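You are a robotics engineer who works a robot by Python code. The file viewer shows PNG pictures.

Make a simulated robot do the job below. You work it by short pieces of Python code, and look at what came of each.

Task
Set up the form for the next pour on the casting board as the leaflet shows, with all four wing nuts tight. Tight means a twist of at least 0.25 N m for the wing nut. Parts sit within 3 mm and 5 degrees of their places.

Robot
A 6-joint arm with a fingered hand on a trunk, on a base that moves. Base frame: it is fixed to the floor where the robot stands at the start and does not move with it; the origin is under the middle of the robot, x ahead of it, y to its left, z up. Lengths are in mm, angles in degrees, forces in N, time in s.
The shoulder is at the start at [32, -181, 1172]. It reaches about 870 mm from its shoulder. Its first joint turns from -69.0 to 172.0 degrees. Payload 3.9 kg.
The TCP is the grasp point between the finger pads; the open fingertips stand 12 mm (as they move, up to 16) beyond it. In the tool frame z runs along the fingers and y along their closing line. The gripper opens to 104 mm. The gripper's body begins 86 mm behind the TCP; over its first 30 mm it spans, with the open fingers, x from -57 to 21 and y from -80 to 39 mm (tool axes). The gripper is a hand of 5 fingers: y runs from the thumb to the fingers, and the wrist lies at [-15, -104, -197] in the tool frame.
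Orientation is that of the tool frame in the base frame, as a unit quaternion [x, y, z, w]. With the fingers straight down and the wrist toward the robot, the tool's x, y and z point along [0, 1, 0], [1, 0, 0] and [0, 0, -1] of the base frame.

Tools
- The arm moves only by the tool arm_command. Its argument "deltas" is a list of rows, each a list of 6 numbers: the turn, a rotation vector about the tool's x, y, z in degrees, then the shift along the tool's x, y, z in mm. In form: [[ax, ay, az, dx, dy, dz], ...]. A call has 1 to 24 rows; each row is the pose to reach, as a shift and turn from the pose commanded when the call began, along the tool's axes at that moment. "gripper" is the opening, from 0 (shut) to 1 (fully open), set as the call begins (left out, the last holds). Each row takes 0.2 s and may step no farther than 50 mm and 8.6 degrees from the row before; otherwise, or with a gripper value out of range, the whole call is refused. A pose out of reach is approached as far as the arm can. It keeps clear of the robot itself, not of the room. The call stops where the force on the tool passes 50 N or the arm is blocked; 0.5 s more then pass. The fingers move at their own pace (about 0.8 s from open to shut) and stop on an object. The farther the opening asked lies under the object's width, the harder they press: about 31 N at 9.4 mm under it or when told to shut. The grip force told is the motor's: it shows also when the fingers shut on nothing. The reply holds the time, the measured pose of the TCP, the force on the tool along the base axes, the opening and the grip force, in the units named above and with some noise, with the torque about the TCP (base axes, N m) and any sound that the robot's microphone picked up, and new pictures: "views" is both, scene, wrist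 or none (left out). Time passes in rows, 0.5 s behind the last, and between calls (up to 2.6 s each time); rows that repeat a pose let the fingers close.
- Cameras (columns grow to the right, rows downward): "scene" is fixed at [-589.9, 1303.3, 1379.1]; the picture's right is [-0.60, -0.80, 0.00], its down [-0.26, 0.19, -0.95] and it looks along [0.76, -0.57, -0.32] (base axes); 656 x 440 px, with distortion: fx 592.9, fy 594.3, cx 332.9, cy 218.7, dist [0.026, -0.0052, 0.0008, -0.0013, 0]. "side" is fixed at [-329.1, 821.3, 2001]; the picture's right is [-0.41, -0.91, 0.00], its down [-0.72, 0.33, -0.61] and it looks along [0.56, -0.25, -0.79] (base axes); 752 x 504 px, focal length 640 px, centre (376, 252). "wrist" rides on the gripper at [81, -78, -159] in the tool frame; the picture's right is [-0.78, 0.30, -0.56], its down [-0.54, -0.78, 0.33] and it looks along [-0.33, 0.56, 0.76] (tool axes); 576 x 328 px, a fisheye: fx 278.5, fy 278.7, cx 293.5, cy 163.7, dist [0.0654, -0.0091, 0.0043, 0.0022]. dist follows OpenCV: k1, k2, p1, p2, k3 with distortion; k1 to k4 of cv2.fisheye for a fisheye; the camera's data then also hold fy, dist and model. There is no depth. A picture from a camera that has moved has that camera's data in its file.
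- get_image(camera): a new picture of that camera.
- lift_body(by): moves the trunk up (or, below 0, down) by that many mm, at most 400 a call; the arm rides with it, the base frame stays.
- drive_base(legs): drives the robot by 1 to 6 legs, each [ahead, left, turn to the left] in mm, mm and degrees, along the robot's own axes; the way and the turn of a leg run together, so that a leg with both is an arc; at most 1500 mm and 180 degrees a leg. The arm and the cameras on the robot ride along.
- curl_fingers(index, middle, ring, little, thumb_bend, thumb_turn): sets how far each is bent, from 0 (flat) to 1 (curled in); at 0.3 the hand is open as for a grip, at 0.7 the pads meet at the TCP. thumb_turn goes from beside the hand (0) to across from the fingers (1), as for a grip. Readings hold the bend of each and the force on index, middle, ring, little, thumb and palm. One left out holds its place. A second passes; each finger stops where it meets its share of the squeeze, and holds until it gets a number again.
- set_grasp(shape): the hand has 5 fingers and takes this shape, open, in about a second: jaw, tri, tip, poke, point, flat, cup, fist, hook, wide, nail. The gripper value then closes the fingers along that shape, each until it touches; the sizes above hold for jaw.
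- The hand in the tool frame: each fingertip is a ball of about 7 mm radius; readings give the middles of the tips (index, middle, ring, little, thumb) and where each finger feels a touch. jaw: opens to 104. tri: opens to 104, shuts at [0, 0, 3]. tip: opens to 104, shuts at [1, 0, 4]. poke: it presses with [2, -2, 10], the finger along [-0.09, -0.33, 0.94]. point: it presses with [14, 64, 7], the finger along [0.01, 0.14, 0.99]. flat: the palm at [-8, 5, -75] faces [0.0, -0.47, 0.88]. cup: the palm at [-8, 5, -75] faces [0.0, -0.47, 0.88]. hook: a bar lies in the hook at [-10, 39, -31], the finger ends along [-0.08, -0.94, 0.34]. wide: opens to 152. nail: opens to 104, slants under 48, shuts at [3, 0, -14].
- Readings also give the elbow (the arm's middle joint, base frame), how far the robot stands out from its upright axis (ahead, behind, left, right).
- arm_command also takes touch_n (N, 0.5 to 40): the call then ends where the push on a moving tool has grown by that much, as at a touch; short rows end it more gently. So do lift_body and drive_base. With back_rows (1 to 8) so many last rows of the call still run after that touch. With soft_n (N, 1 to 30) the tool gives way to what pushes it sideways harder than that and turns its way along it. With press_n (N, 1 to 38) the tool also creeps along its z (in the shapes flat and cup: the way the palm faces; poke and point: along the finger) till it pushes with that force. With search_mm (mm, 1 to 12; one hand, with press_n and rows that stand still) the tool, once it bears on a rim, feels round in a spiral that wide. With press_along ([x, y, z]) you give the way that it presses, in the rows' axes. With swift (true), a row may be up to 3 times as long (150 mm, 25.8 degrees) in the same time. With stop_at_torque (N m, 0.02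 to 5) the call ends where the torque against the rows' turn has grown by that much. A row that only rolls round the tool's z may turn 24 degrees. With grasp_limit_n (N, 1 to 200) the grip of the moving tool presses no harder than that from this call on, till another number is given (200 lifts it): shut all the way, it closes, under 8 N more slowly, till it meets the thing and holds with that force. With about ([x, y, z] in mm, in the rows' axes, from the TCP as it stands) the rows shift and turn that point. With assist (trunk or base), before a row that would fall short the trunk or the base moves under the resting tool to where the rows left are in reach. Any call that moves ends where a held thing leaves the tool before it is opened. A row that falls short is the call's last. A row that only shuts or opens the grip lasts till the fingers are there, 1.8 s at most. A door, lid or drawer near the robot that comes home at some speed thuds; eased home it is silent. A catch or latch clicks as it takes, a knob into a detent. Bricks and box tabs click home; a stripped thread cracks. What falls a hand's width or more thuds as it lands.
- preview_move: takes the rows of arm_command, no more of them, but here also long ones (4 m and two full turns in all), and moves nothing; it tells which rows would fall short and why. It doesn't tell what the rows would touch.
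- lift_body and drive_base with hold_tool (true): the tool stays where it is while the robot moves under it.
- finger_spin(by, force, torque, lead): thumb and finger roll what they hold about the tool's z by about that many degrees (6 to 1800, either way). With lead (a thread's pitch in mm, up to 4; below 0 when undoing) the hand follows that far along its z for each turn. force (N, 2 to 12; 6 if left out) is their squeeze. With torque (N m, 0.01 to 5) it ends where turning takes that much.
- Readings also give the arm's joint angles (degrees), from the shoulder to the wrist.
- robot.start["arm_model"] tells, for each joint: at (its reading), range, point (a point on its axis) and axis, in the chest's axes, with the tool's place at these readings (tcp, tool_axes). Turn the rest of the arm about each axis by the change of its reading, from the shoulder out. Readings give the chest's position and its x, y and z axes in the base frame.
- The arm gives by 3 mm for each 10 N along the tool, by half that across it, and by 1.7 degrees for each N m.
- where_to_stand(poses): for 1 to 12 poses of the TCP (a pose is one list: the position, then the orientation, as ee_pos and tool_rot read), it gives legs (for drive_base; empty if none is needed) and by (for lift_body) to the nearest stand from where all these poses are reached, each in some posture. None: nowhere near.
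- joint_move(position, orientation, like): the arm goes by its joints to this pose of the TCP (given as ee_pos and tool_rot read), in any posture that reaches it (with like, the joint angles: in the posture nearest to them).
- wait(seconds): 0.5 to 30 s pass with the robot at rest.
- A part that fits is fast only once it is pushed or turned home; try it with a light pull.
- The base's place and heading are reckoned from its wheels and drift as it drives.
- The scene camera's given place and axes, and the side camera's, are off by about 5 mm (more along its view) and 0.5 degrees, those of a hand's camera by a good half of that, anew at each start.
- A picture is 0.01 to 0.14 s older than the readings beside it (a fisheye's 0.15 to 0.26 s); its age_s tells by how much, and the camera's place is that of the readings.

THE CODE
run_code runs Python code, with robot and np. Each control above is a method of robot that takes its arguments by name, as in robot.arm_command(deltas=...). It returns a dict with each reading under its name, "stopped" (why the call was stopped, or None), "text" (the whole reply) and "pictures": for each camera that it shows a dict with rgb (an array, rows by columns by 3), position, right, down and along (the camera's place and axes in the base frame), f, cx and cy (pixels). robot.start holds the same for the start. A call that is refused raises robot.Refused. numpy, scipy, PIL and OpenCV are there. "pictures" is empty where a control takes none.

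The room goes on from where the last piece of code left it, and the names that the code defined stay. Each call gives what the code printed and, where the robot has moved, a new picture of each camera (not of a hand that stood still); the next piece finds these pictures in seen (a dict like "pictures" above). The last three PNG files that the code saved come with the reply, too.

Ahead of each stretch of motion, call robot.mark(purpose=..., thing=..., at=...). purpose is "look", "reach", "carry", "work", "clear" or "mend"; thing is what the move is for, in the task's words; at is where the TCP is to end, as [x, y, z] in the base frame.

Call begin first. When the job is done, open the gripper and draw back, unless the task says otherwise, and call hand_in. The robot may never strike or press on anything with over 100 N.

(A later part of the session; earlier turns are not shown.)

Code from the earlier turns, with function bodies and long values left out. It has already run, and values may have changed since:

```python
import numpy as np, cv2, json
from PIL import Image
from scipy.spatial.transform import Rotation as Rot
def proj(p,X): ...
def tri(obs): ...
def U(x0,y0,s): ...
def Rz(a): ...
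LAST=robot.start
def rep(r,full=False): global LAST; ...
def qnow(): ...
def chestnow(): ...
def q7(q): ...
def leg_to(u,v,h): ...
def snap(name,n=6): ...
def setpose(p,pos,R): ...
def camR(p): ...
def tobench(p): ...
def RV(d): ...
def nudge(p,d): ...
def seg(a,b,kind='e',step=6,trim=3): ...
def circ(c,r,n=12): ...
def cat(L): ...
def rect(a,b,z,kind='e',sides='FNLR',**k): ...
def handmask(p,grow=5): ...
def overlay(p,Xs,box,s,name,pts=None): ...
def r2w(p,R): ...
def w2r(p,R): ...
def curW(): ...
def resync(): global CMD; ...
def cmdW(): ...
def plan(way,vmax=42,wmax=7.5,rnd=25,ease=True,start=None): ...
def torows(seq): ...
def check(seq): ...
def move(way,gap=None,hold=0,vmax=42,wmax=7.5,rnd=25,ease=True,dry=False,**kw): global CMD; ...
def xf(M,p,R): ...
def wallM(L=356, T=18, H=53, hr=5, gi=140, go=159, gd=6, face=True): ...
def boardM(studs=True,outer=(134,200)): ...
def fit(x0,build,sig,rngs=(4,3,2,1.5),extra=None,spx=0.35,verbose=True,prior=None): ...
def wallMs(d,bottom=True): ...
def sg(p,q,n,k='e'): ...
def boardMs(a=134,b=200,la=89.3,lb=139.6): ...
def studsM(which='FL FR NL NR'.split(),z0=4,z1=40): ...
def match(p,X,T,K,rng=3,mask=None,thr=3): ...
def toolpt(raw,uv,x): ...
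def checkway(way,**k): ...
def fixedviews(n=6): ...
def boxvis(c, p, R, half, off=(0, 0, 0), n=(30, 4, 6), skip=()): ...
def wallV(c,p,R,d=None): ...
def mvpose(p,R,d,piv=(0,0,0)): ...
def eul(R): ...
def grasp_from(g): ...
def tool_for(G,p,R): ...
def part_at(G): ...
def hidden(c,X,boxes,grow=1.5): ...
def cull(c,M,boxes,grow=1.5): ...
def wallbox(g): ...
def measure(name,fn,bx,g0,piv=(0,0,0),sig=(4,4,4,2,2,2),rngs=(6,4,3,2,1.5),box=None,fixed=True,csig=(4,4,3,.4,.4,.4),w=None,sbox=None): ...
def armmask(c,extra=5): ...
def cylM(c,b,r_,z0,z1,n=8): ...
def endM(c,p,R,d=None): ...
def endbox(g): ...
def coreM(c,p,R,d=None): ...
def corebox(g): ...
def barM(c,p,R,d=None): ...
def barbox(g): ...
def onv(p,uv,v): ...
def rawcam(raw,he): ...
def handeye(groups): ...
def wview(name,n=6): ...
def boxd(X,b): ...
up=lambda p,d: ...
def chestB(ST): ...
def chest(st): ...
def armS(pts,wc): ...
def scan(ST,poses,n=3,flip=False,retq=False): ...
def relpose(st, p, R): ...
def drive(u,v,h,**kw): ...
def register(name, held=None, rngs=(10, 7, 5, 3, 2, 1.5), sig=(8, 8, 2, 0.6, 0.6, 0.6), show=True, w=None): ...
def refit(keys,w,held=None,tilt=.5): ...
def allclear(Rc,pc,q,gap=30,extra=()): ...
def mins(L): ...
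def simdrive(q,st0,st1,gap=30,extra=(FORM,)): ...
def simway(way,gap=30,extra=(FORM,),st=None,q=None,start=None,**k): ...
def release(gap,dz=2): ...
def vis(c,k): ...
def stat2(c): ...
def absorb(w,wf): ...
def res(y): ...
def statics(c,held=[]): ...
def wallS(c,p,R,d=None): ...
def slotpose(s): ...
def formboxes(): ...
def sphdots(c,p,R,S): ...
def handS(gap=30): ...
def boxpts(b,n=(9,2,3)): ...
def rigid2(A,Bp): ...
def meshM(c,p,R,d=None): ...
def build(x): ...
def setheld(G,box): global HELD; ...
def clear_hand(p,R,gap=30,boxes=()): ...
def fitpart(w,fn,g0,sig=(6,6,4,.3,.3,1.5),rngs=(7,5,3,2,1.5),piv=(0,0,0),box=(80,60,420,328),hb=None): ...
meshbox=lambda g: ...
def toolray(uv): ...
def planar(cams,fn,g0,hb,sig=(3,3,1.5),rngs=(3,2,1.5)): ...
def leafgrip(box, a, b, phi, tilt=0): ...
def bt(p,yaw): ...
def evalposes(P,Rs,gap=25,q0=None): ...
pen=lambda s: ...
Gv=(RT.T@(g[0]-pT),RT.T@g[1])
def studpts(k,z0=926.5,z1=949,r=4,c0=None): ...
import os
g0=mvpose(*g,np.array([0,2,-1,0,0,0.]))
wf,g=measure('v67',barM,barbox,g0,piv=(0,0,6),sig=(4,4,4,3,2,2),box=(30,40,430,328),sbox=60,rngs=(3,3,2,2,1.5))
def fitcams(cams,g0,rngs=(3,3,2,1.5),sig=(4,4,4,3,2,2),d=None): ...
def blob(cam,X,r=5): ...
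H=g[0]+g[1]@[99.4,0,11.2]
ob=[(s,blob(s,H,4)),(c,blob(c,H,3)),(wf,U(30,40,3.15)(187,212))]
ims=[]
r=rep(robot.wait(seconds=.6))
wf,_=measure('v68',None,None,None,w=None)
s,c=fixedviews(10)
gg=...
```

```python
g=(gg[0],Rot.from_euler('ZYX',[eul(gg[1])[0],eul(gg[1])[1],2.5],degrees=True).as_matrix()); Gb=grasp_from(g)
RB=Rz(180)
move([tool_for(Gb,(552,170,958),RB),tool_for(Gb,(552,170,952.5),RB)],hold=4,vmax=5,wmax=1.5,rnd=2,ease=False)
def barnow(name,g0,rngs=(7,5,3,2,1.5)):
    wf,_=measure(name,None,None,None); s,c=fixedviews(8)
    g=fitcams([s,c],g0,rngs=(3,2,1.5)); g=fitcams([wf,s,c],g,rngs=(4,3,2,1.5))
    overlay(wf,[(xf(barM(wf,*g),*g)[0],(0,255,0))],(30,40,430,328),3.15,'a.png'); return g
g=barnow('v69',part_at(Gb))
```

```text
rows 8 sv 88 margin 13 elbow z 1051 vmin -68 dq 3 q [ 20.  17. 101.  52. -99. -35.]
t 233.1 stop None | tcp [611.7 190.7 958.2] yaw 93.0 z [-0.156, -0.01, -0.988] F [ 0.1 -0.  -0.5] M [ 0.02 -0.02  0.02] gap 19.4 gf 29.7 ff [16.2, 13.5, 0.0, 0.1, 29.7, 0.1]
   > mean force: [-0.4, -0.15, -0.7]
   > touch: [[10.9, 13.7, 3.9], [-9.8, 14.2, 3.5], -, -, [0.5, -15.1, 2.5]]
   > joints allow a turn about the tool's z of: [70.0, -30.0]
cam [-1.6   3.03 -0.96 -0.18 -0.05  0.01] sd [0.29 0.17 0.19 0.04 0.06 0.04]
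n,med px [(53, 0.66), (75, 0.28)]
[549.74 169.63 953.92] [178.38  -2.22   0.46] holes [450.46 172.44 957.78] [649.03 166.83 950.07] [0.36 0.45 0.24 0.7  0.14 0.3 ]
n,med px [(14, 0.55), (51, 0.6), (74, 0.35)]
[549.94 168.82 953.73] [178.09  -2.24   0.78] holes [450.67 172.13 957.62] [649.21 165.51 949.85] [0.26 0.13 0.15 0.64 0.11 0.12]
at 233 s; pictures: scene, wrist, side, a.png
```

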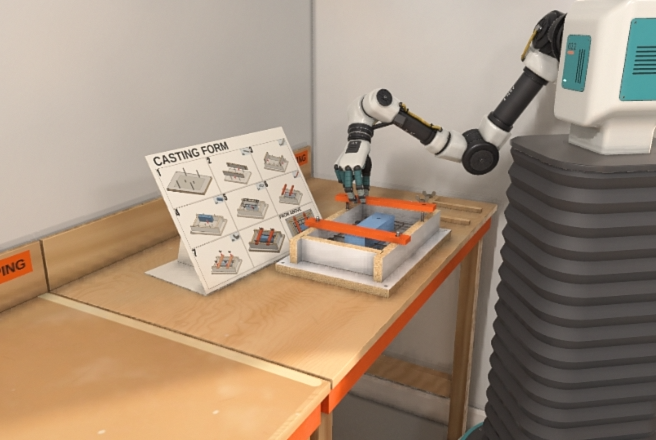

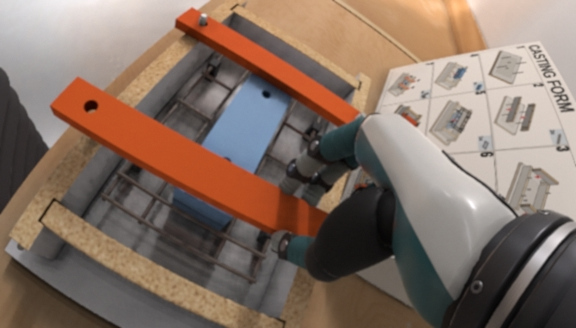

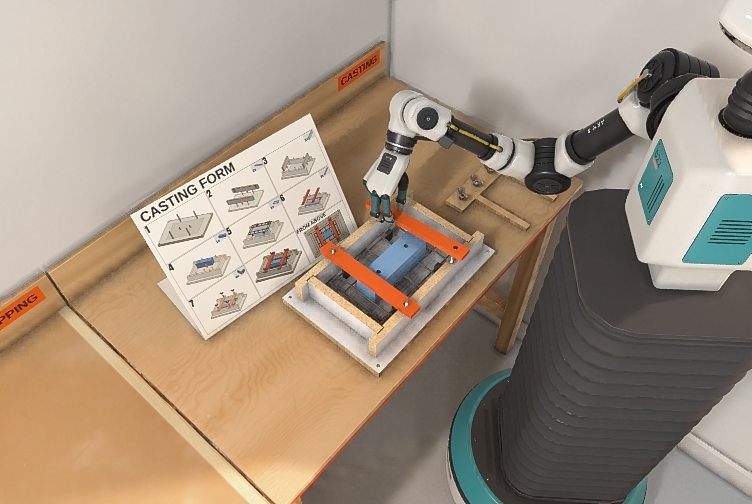

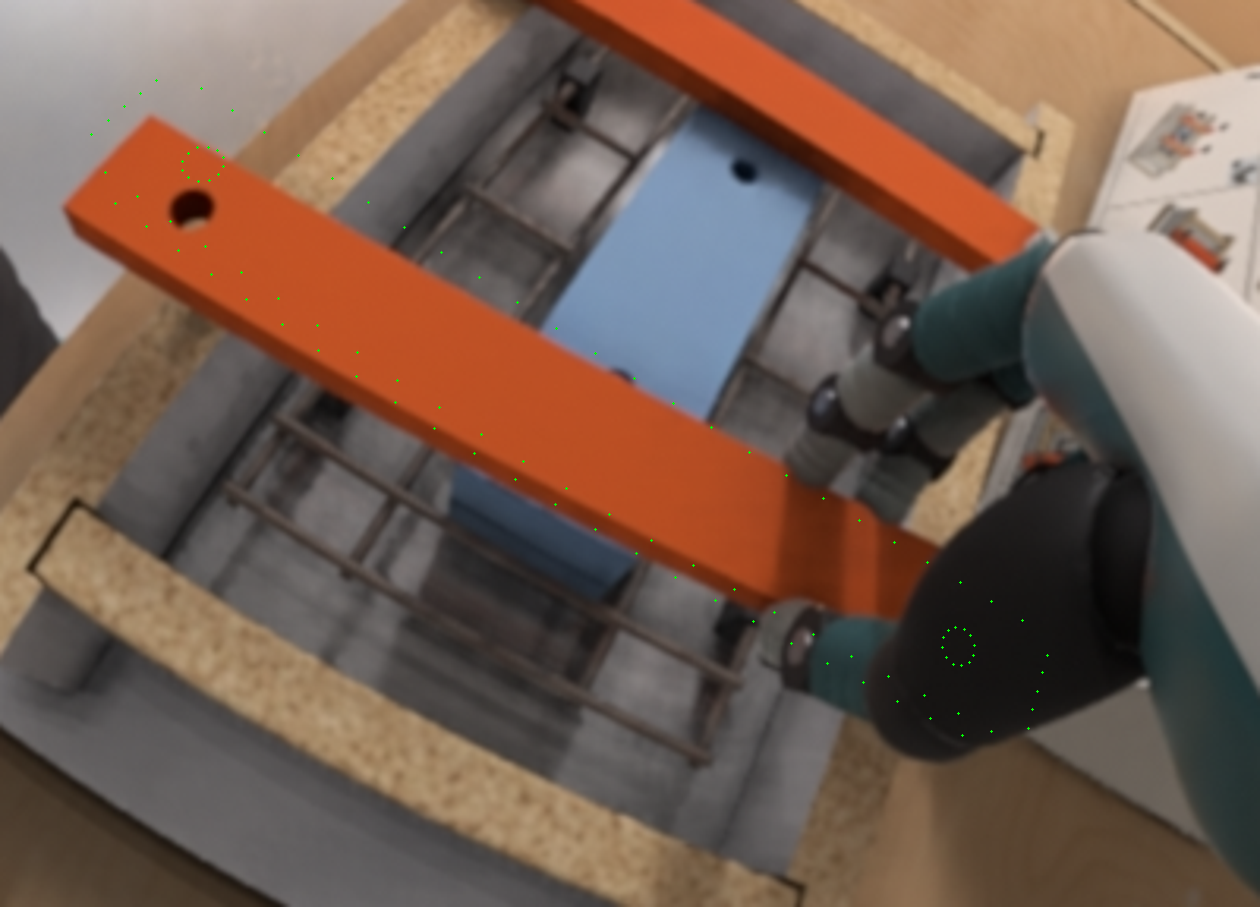

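```python
pT,RT=curW(); g0=(pT+RT@Gv[0],RT@Gv[1]); g0=mvpose(*g0,np.array([-2,3,-3,0,0,0.]))
def barnow(name,g0):
    wf,_=measure(name,None,None,None); s,c=fixedviews(8)
    g=fitcams([wf],g0,rngs=(12,9,6,4,3,2),sig=(2,4,2,1.5,1,4)); g1=fitcams([s,c],g,rngs=(3,2,1.5)); g=fitcams([wf,s,c],g,rngs=(3,2,1.5))
    overlay(wf,[(xf(barM(wf,*g),*g)[0],(0,255,0))],(30,40,430,328),3.15,'a.png'); return g
g=barnow('v69',g0)
for i in range(2):
    r=rep(robot.wait(seconds=.5)); print(r['fingertips'][:2],r['fingertips'][4],r['bend'])
    g=barnow('v69',g)
```

```text
cam [-0.6   3.85  0.15 -0.3  -0.29 -0.09] sd [0.29 0.18 0.18 0.04 0.05 0.04]
n,med px [(63, 0.08)]
[555.26 167.25 954.01] [-177.43   -1.16    2.02] holes [455.98 162.79 956.03] [654.54 171.7  952.  ] [0.41 0.26 0.63 0.37 0.37 0.15]
n,med px [(69, 0.12), (80, 0.21)]
[552.82 166.03 952.18] [-176.86   -1.14   -0.78] holes [453.59 160.58 954.16] [652.05 171.48 950.19] [0.22 0.3  0.22 0.6  0.14 0.22]
n,med px [(63, 0.09), (67, 0.26), (83, 0.56)]
[555.45 167.47 953.5 ] [-177.23   -1.66    1.81] holes [456.21 162.67 956.39] [654.69 172.27 950.61] [0.13 0.07 0.12 0.32 0.09 0.05]
t 233.6 stop None | tcp [611.6 190.7 958.2] yaw 93.0 z [-0.156, -0.01, -0.988] F [-0.4 -0.  -0.9] M [0.02 0.   0.  ] gap 19.4 gf 30.2 ff [16.2, 13.6, 0.0, 0.1, 29.6, 0.0]
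   > mean force: [0.01, -0.03, -0.78]
   > touch: [[10.8, 14.3, 3.9], [-9.4, 14.3, 3.1], -, -, [-0.5, -15.3, 3.2]]
[[11.0, 16.6, 4.6], [-9.5, 18.3, 3.7]] [0.3, -20.9, 2.5] [0.61, 0.62, 1.0, 1.0, 0.6, 1.0]
cam [-0.67  3.79  0.04 -0.3  -0.26 -0.08] sd [0.28 0.18 0.19 0.04 0.05 0.04]
n,med px [(61, 0.09)]
[555.45 166.17 954.82] [-176.56   -1.37    1.91] holes [456.26 160.21 957.19] [654.65 172.13 952.45] [0.41 0.26 0.66 0.38 0.39 0.16]
n,med px [(68, 0.15), (80, 0.28)]
[552.84 165.9  952.15] [-176.8    -1.13   -0.92] holes [453.62 160.34 954.11] [652.07 171.45 950.18] [0.23 0.31 0.23 0.6  0.14 0.24]
n,med px [(63, 0.23), (68, 0.19), (80, 0.32)]
[553.12 166.88 953.12] [-176.73   -0.88    1.09] holes [453.9  161.21 954.65] [652.35 172.55 951.59] [0.13 0.07 0.12 0.34 0.09 0.06]
t 234.1 stop None | tcp [611.6 190.7 958.2] yaw 93.0 z [-0.156, -0.01, -0.988] F [-0.1 -0.4 -0.5] M [-0.   -0.08  0.01] gap 19.4 gf 29.8 ff [16.2, 13.6, 0.0, 0.0, 29.6, 0.0]
   > mean force: [-0.22, -0.1, -0.89]
   > touch: [[11.4, 13.4, 3.8], [-10.0, 14.3, 3.8], -, -, [-0.3, -15.9, 3.1]]
[[11.0, 16.6, 4.6], [-9.5, 18.3, 3.7]] [0.3, -20.9, 2.5] [0.61, 0.62, 1.0, 1.0, 0.6, 1.0]
cam [-0.7   3.97  0.28 -0.33 -0.28 -0.1 ] sd [0.28 0.17 0.18 0.04 0.05 0.04]
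n,med px [(63, 0.09)]
[554.5  166.04 955.24] [-176.86   -0.56    1.8 ] holes [455.25 160.59 956.21] [653.75 171.49 954.27] [0.44 0.25 0.61 0.38 0.38 0.16]
n,med px [(68, 0.14), (80, 0.27)]
[552.86 165.9  952.1 ] [-176.76   -1.12   -0.94] holes [453.64 160.28 954.04] [652.08 171.53 950.15] [0.22 0.31 0.22 0.61 0.14 0.22]
n,med px [(63, 0.27), (68, 0.2), (79, 0.31)]
[553.15 166.92 953.13] [-176.72   -0.87    1.07] holes [453.93 161.24 954.64] [652.38 172.6  951.62] [0.13 0.07 0.12 0.35 0.09 0.06]
at 234 s; pictures: scene, wrist, side, a.png
```

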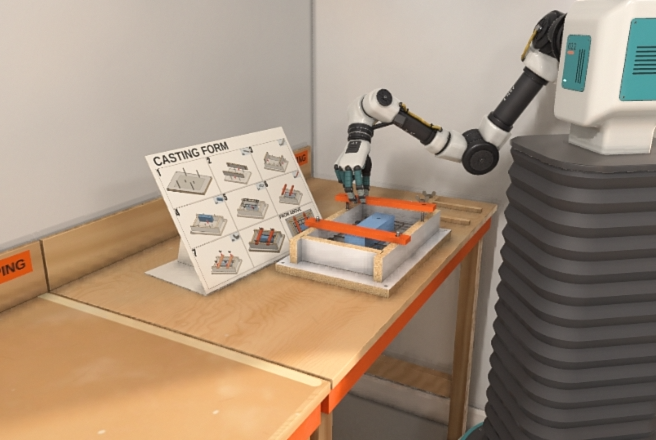

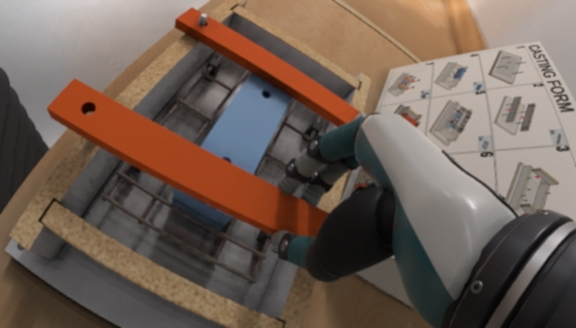

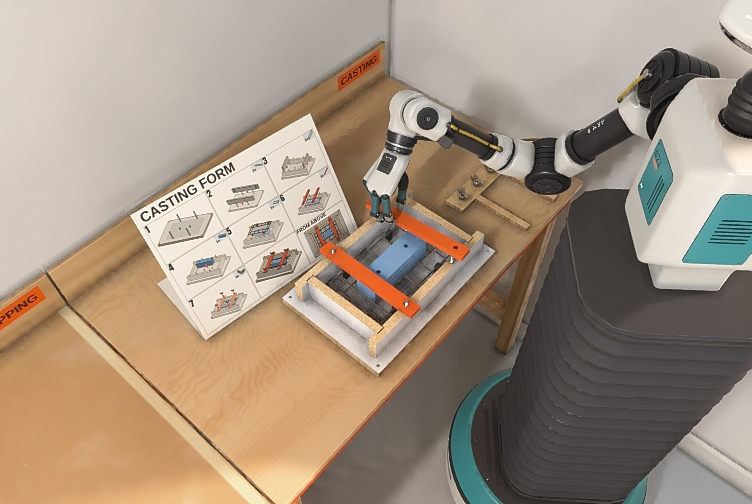

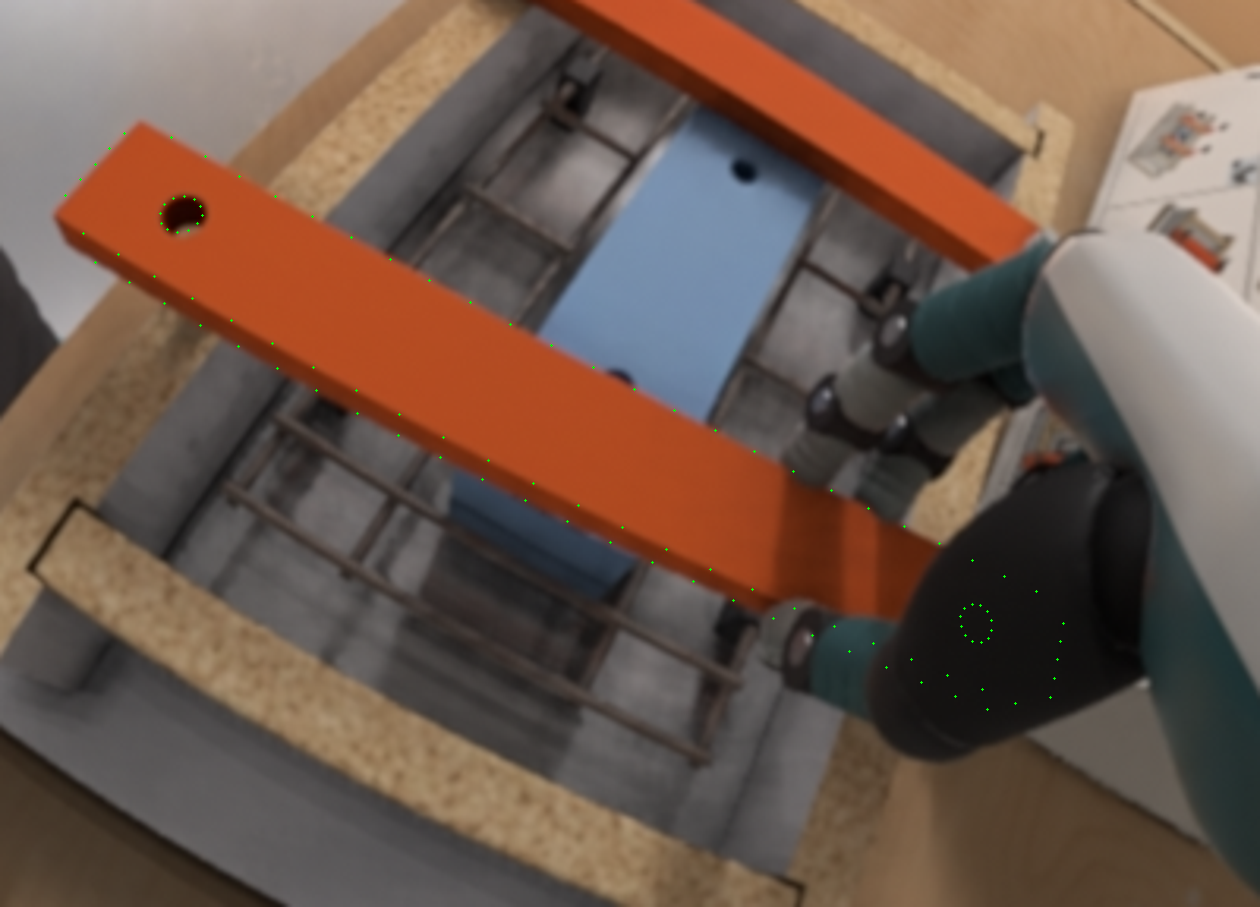

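```python
g=(np.array([553.0,166.4,952.6]),Rot.from_euler('ZYX',[-176.75,-1,.5],degrees=True).as_matrix()); Gb=grasp_from(g)
RB2=Rot.from_euler('ZYX',[180,-.8,0],degrees=True).as_matrix()
move([tool_for(Gb,(552,170,953),RB2)],hold=4,vmax=3,wmax=1.5,ease=False,grasp_limit_n=200)
print(LAST['fingertips'])
r=rep(robot.wait(seconds=.5)); print(r['fingertips'][:2])
g=barnow('v70',part_at(Gb))
```

```text
rows 7 sv 90 margin 17 elbow z 1049 vmin -74 dq 1 q [ 19.  18. 103.  51. -97. -32.]
t 235.6 stop None | tcp [612.3 190.3 958.9] yaw 90.0 z [-0.153, 0.009, -0.988] F [ 0.4 -0.4 -0.6] M [-0.01 -0.05  0.05] gap 19.5 gf 31.1 ff [17.3, 12.8, 0.0, 0.0, 30.2, 0.1]
   > mean force: [0.18, 0.31, -0.57]
   > touch: [[9.6, 14.8, 3.6], [-9.4, 13.4, 3.0], -, -, [0.1, -16.4, 3.0]]
   > joints allow a turn about the tool's z of: [70.0, -40.0]
[[9.8, 16.5, 4.7], [-8.5, 17.6, 3.2], [-25.3, -4.3, -66.0], [-36.6, -4.7, -69.3], [0.3, -20.9, 2.5]]
t 236.1 stop None | tcp [612.4 190.4 959. ] yaw 90.0 z [-0.153, 0.009, -0.988] F [ 0.4 -0.5 -0.8] M [ 0.03 -0.03  0.02] gap 19.5 gf 31.0 ff [17.5, 12.7, 0.1, 0.1, 30.2, 0.0]
   > mean force: [0.35, 0.18, -0.67]
   > touch: [[9.8, 13.3, 3.5], [-8.8, 14.8, 2.8], -, -, [-0.1, -16.7, 3.6]]
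[[9.8, 16.5, 4.7], [-8.5, 17.6, 3.2]]
cam [-1.26  2.62  0.27 -0.18 -0.13 -0.18] sd [0.27 0.16 0.18 0.04 0.05 0.04]
n,med px [(63, 0.09)]
[553.21 168.36 956.72] [-179.64   -0.77    1.28] holes [453.82 167.73 958.05] [652.6  168.98 955.38] [0.42 0.25 0.59 0.38 0.37 0.16]
n,med px [(70, 0.12), (76, 0.2)]
[551.99 168.49 953.5 ] [-179.39   -1.62   -0.51] holes [452.63 167.43 956.31] [651.34 169.55 950.69] [0.23 0.3  0.22 0.59 0.14 0.23]
n,med px [(63, 0.27), (69, 0.15), (76, 0.25)]
[552.13 169.38 954.38] [-179.36   -1.41    0.81] holes [452.77 168.27 956.83] [651.49 170.5  951.93] [0.11 0.08 0.12 0.34 0.09 0.06]
at 236 s; pictures: scene, wrist, side, a.png
```

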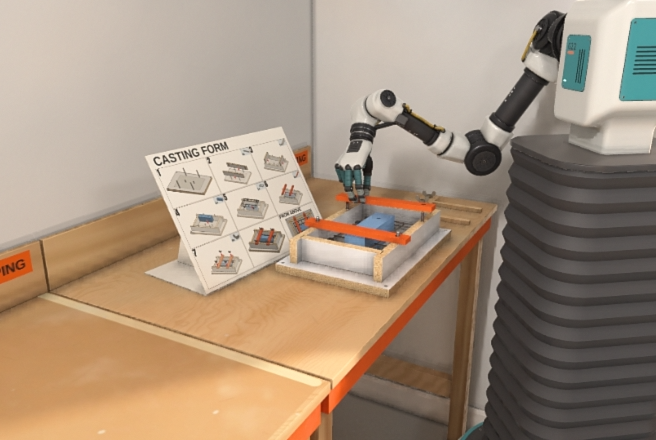

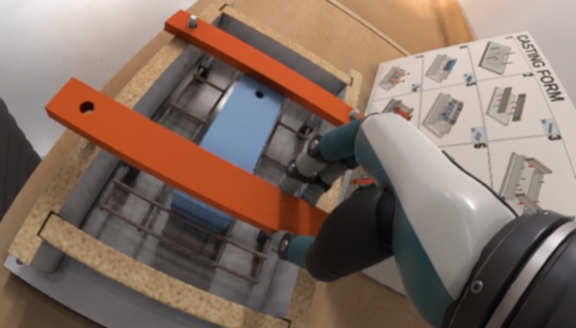

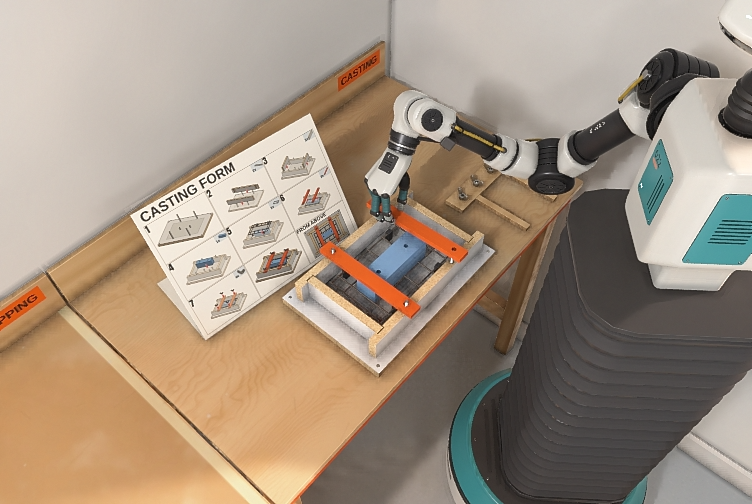

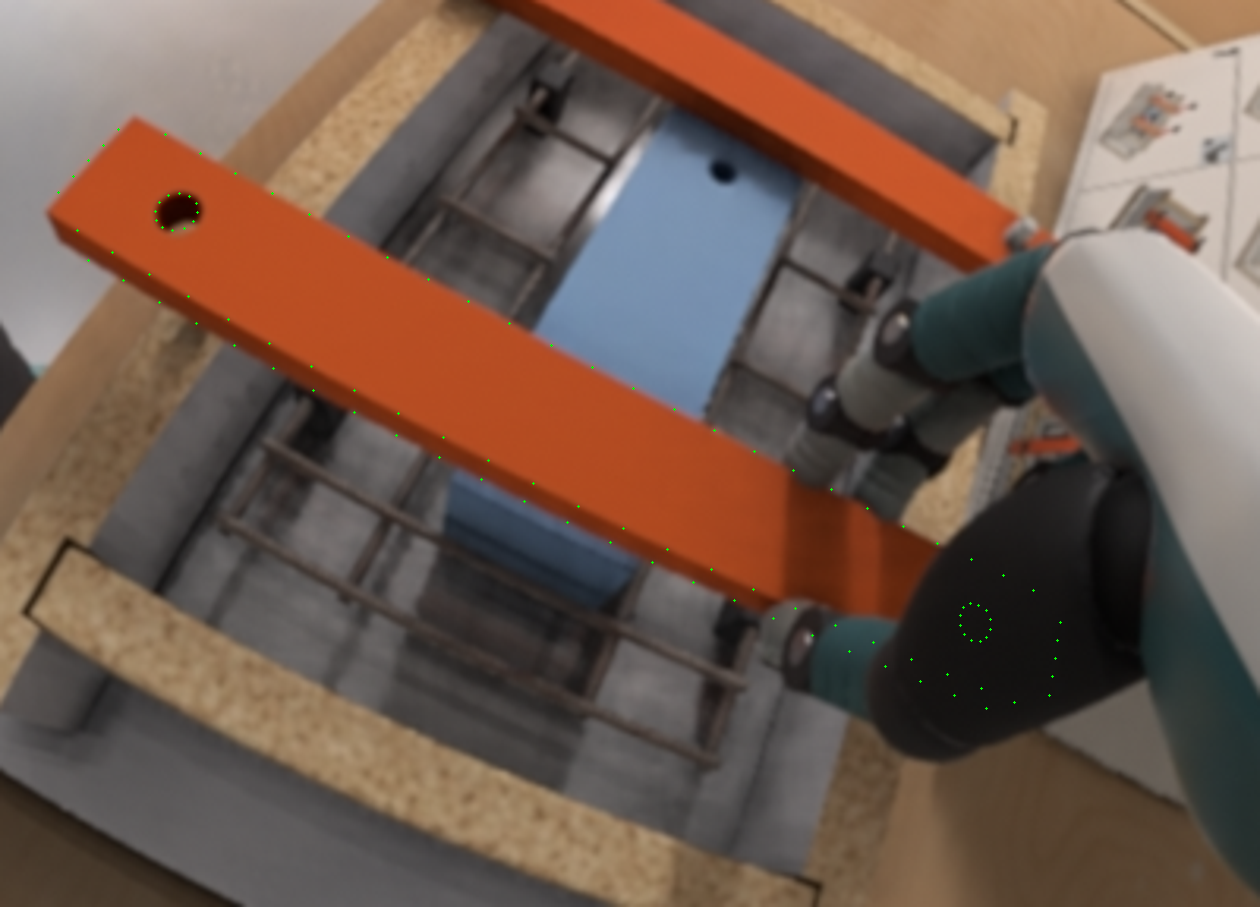

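```python
g=(np.array([552.05,168.95,954.0]),Rot.from_euler('ZYX',[-179.37,-1.5,0],degrees=True).as_matrix()); Gb=grasp_from(g)
RB2=Rot.from_euler('ZYX',[180,-1.5,0],degrees=True).as_matrix()
move([tool_for(Gb,(552,170,952.8),RB2),tool_for(Gb,(552,170,948.7),RB2)],hold=4,vmax=1.6,wmax=1,rnd=0,ease=False,touch_n=2.5)
g=barnow('v71',part_at(Gb))
```

```text
rows 8 sv 90 margin 19 elbow z 1047 vmin -74 dq 1 q [ 18.  17. 102.  51. -96. -33.]
t 237.9 stop None | tcp [610.  191.7 955.7] yaw 89.5 z [-0.153, 0.012, -0.988] F [ 0.8 -0.7 -1.1] M [-0.04 -0.01  0.01] gap 19.6 gf 31.5 ff [18.3, 12.4, 0.0, 0.1, 30.6, 0.1]
   > mean force: [0.55, 0.68, -0.68]
   > touch: [[10.0, 13.8, 4.2], [-9.8, 14.0, 3.0], -, -, [-0.1, -15.6, 3.1]]
   > joints allow a turn about the tool's z of: [70.0, -40.0]
cam [-0.12  2.07  0.1  -0.22 -0.14 -0.19] sd [0.26 0.17 0.17 0.04 0.05 0.04]
n,med px [(63, 0.12)]
[553.41 170.34 950.88] [179.56  -1.53   1.46] holes [454.05 171.1  953.53] [652.77 169.58 948.22] [0.42 0.27 0.63 0.38 0.38 0.17]
n,med px [(66, 0.11), (74, 0.21)]
[551.06 170.3  948.42] [179.32  -1.32  -1.54] holes [451.7  171.48 950.7 ] [650.43 169.12 946.13] [0.24 0.29 0.23 0.6  0.15 0.22]
n,med px [(62, 0.27), (66, 0.15), (69, 0.19)]
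[551.26 171.14 949.47] [179.4   -1.02   0.62] holes [451.88 172.18 951.23] [650.64 170.1  947.71] [0.12 0.08 0.12 0.34 0.09 0.06]
at 238 s; pictures: scene, wrist, side, a.png
```

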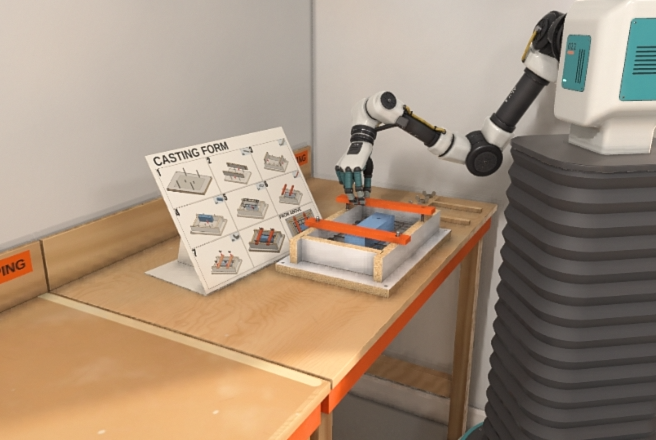

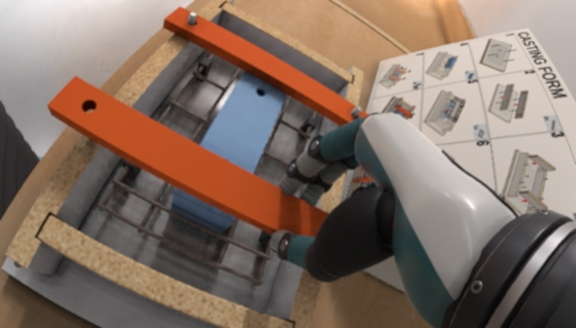

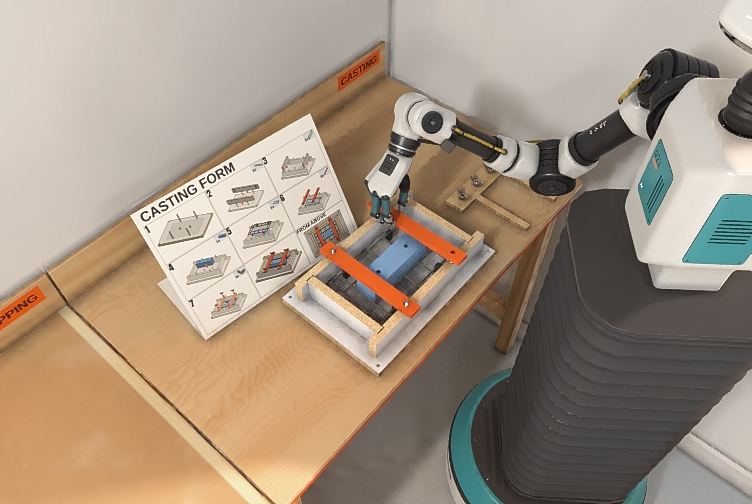

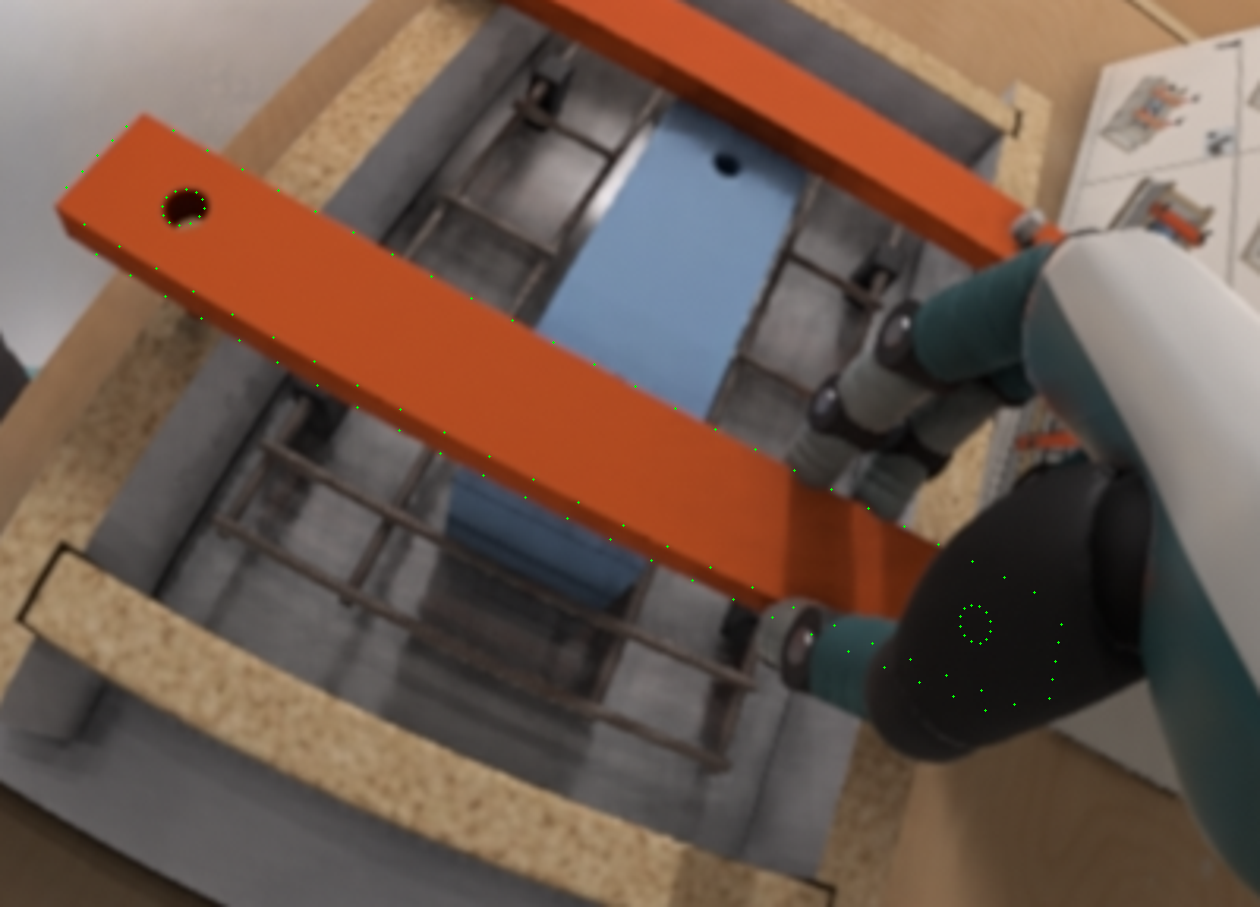

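```python
p,R=cmdW(); hf=np.array([650.6,170,947.]); D_=Rz(.42)
p1=hf+D_@(p-hf)+[.9,.2,0]; R1=D_@R
move([(p1+[0,0,-.5],R1),(p1+[0,0,-6],R1)],hold=4,vmax=1.5,wmax=1,rnd=0,ease=False,touch_n=2.5)
g=barnow('v72',(np.array([552,170.2,944.]),Rot.from_euler('ZYX',[180,-1.2,0],degrees=True).as_matrix()))
```

```text
rows 9 sv 91 margin 19 elbow z 1047 vmin -73 dq 1 q [ 18.  17. 101.  51. -96. -34.]
t 239.9 stop None | tcp [612.3 190.  947.9] yaw 89.5 z [-0.153, 0.012, -0.988] F [-0.2  0.2 -0.3] M [ 0.04  0.   -0.03] gap 19.6 gf 30.6 ff [18.9, 11.7, 0.0, 0.0, 30.6, 0.0]
   > mean force: [-0.18, -0.15, -0.15]
   > touch: [[10.4, 13.9, 4.1], [-8.7, 14.5, 2.9], -, -, [-0.1, -15.9, 3.0]]
   > joints allow a turn about the tool's z of: [70.0, -40.0]
cam [-0.32  3.09  0.03 -0.21 -0.21 -0.16] sd [0.24 0.15 0.15 0.04 0.05 0.03]
n,med px [(64, 0.09)]
[552.79 170.54 946.65] [178.72  -2.57   1.26] holes [453.51 172.76 951.11] [652.07 168.33 942.2 ] [0.42 0.27 0.6  0.37 0.37 0.16]
n,med px [(70, 0.16), (71, 0.18)]
[551.55 170.39 943.35] [178.87  -3.86  -1.27] holes [452.4  172.35 950.03] [650.71 168.43 936.66] [0.25 0.29 0.22 0.59 0.13 0.22]
n,med px [(62, 0.22), (70, 0.18), (74, 0.26)]
[551.92 171.55 944.54] [179.08  -3.42   0.61] holes [452.71 173.14 950.48] [651.13 169.96 938.61] [0.13 0.07 0.12 0.33 0.09 0.06]
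at 240 s; pictures: scene, wrist, side, a.png
```

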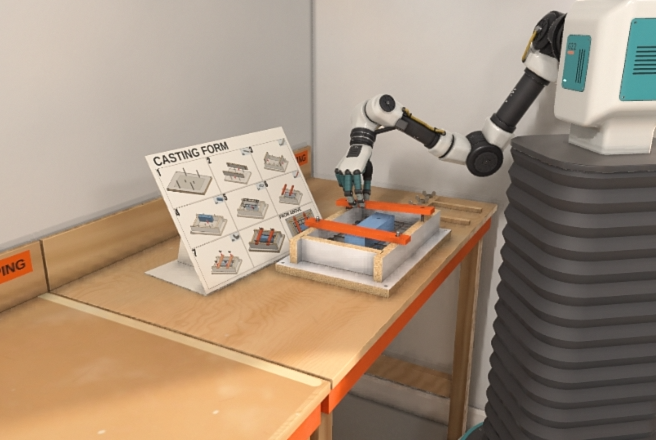

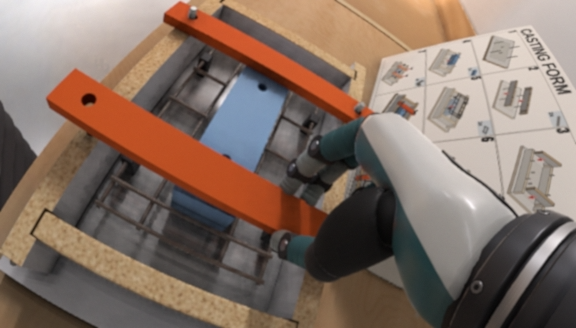

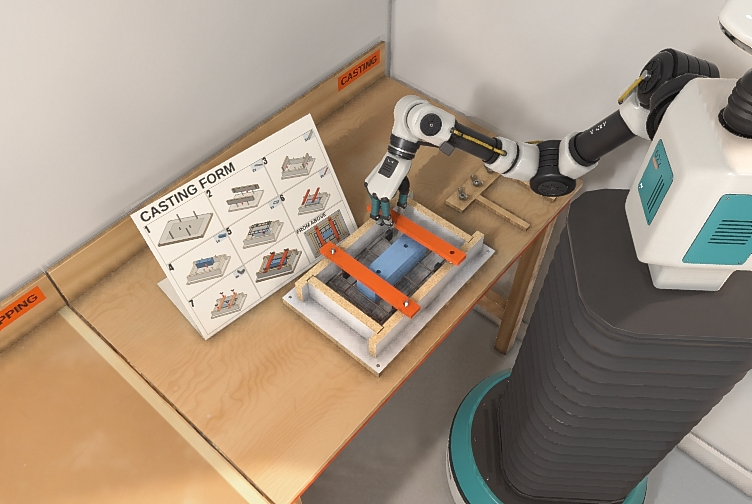

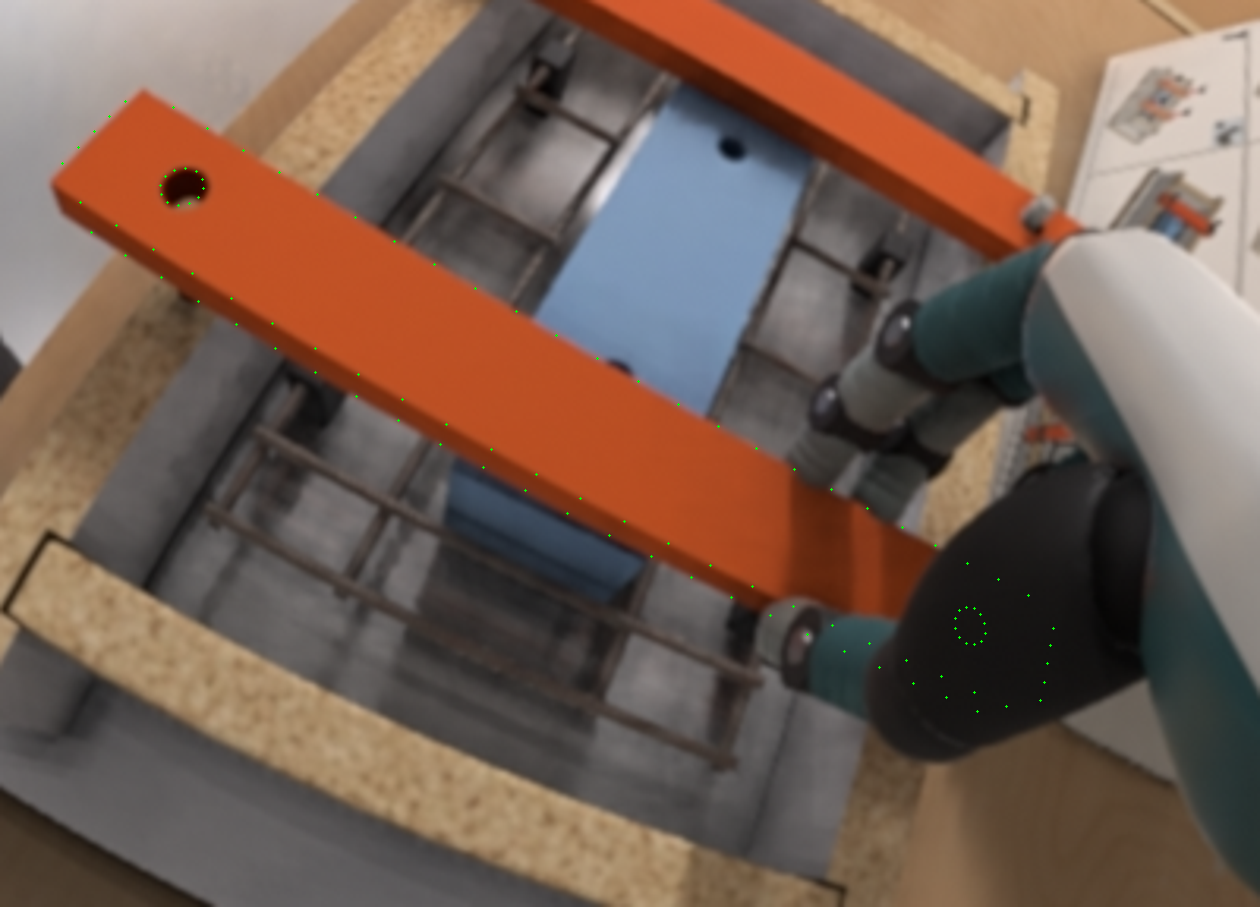

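```python
p,R=cmdW(); hf=np.array([651.4,170,940.]); D_=Rz(.9)
p1=hf+D_@(p-hf); R1=D_@R
move([(p1,R1)],hold=4,vmax=1,wmax=.3,rnd=0,ease=False)
g=barnow('v73',(np.array([552,170.2,943.]),Rot.from_euler('ZYX',[180,-2.2,0],degrees=True).as_matrix()))
```

```text
rows 7 sv 92 margin 19 elbow z 1047 vmin -73 dq 1 q [ 19.  17. 101.  51. -96. -34.]
t 241.4 stop None | tcp [611.9 191.  948.5] yaw 90.4 z [-0.155, 0.009, -0.988] F [ 1.   0.2 -0.1] M [ 0.02 -0.02 -0.02] gap 19.6 gf 30.8 ff [18.6, 12.1, 0.0, 0.1, 30.6, 0.1]
   > mean force: [-0.36, -0.18, -0.71]
   > touch: [[9.8, 13.7, 3.9], [-8.6, 14.0, 2.9], -, -, [-0.2, -16.5, 3.0]]
   > joints allow a turn about the tool's z of: [70.0, -40.0]
cam [-0.64  1.53 -0.76 -0.07  0.19 -0.01] sd [0.27 0.14 0.15 0.04 0.06 0.04]
n,med px [(63, 0.11)]
[553.53 169.89 942.97] [-179.87   -2.09    0.89] holes [454.2  169.66 946.59] [652.86 170.12 939.35] [0.36 0.3  0.65 0.39 0.34 0.16]
n,med px [(68, 0.12), (73, 0.23)]
[551.74 169.6  942.09] [179.82  -1.75  -1.67] holes [452.39 169.91 945.13] [651.1  169.28 939.05] [0.23 0.3  0.23 0.63 0.15 0.23]
n,med px [(63, 0.14), (67, 0.1), (74, 0.23)]
[552.01 170.1  942.71] [179.92  -1.57   0.44] holes [452.65 170.24 945.44] [651.37 169.96 939.98] [0.12 0.07 0.11 0.32 0.08 0.05]
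at 241 s; pictures: scene, wrist, side, a.png
```

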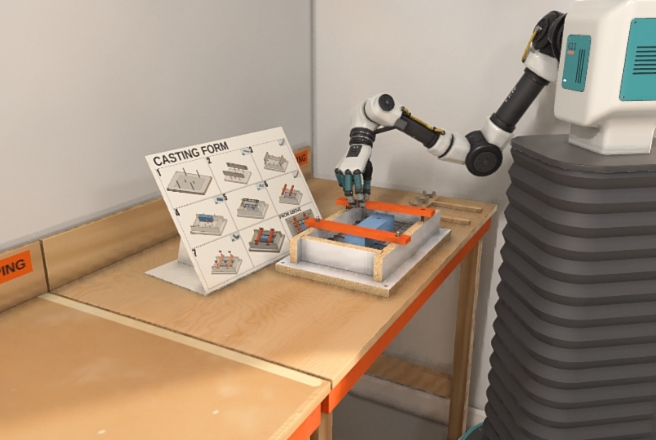

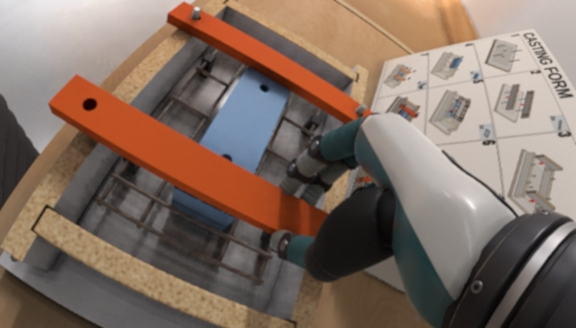

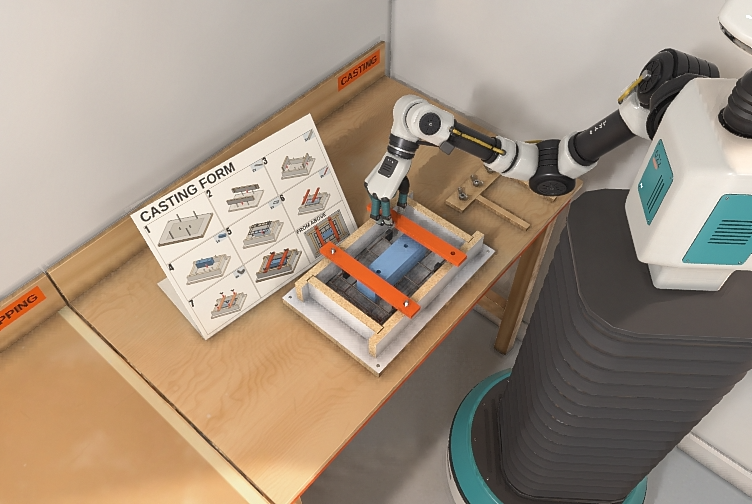

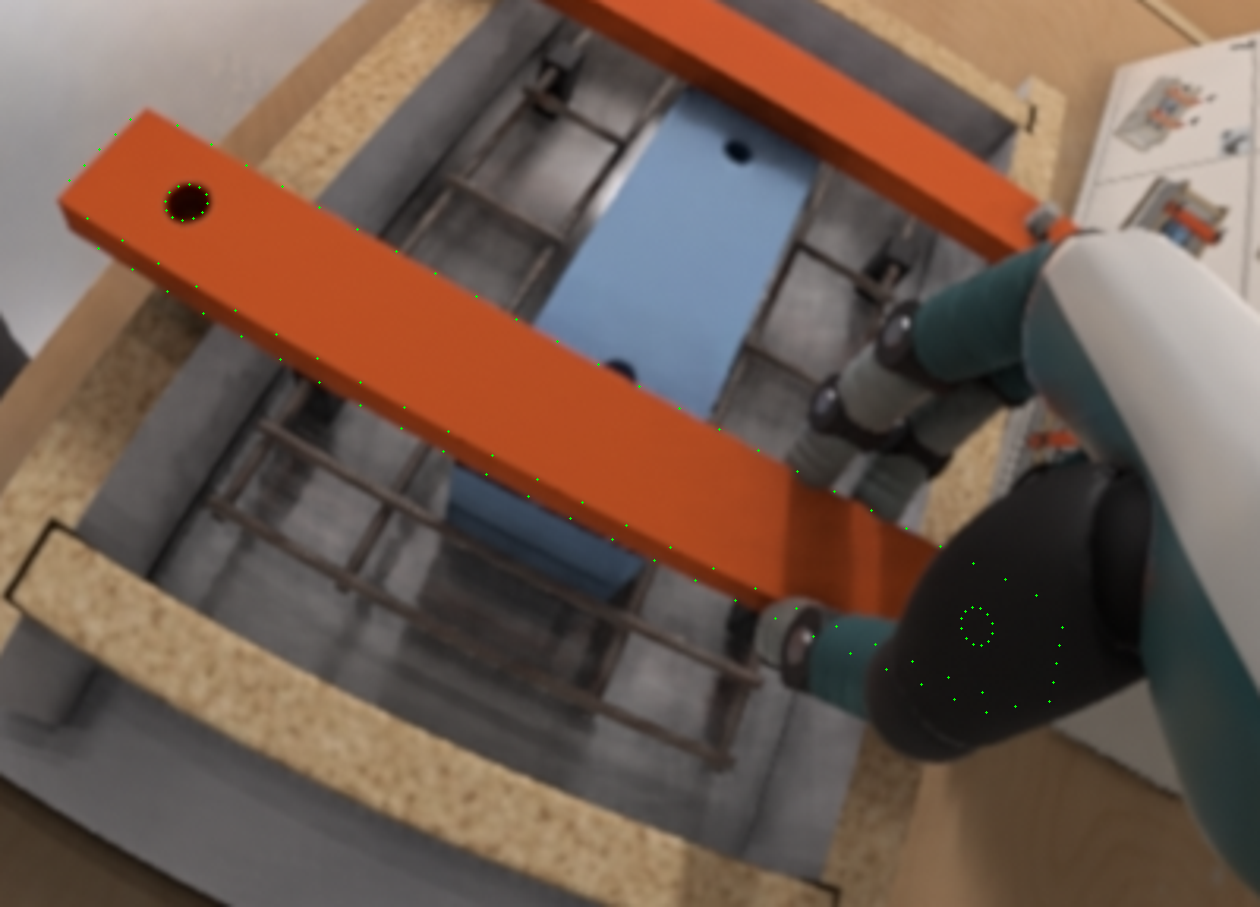

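```python
Gb=grasp_from(g)
move([tool_for(Gb,(552,170,937),RB),tool_for(Gb,(552,170,926),RB)],hold=2,vmax=2.5,wmax=1,rnd=0,ease=False,touch_n=3.5)
g=barnow('v74',(np.array([552,170,928.]),RB))
```

```text
rows 9 sv 91 margin 20 elbow z 1043 vmin -75 dq 1 q [ 17.  17. 100.  50. -93. -37.]
t 243.6 stop stopped in row 8: the force on the tool changed by as much as was asked; the commanded pose now lies on the row's line, as far along as the tool got | tcp [609.6 190.6 935.4] yaw 90.8 z [-0.132, 0.012, -0.991] F [ 0.1 -0.5 -0.3] M [-0.03  0.    0.15] gap 20.8 gf 31.3 ff [17.9, 12.1, 0.0, 0.1, 30.1, 0.1]
   > touch: [[5.2, 14.0, 3.1], [-10.2, 13.7, 2.8], -, -, [0.0, -16.0, 3.7]]
   > joints allow a turn about the tool's z of: [70.0, -40.0]
   > stopped in row 8: the force on the tool changed by as much as was asked; the commanded pose now lies on the row's line, as far along as the tool got
cam [-1.49  2.88 -0.67 -0.14  0.24 -0.01] sd [0.25 0.13 0.16 0.04 0.05 0.04]
n,med px [(58, 0.1)]
[554.73 169.63 929.14] [179.62  -0.45   1.46] holes [455.33 170.29 929.92] [654.12 168.98 928.37] [0.37 0.29 0.62 0.39 0.34 0.16]
n,med px [(62, 0.11), (83, 0.15)]
[552.2  170.27 928.32] [179.44   0.13   2.27] holes [452.81 171.24 928.09] [651.6  169.3  928.55] [0.25 0.26 0.2  0.57 0.12 0.21]
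n,med px [(59, 0.17), (64, 0.2), (82, 0.2)]
[553.1  170.15 928.09] [179.35   0.15   1.21] holes [453.71 171.28 927.83] [652.49 169.01 928.35] [0.14 0.07 0.11 0.31 0.08 0.06]
at 244 s; pictures: scene, wrist, side, a.png
```

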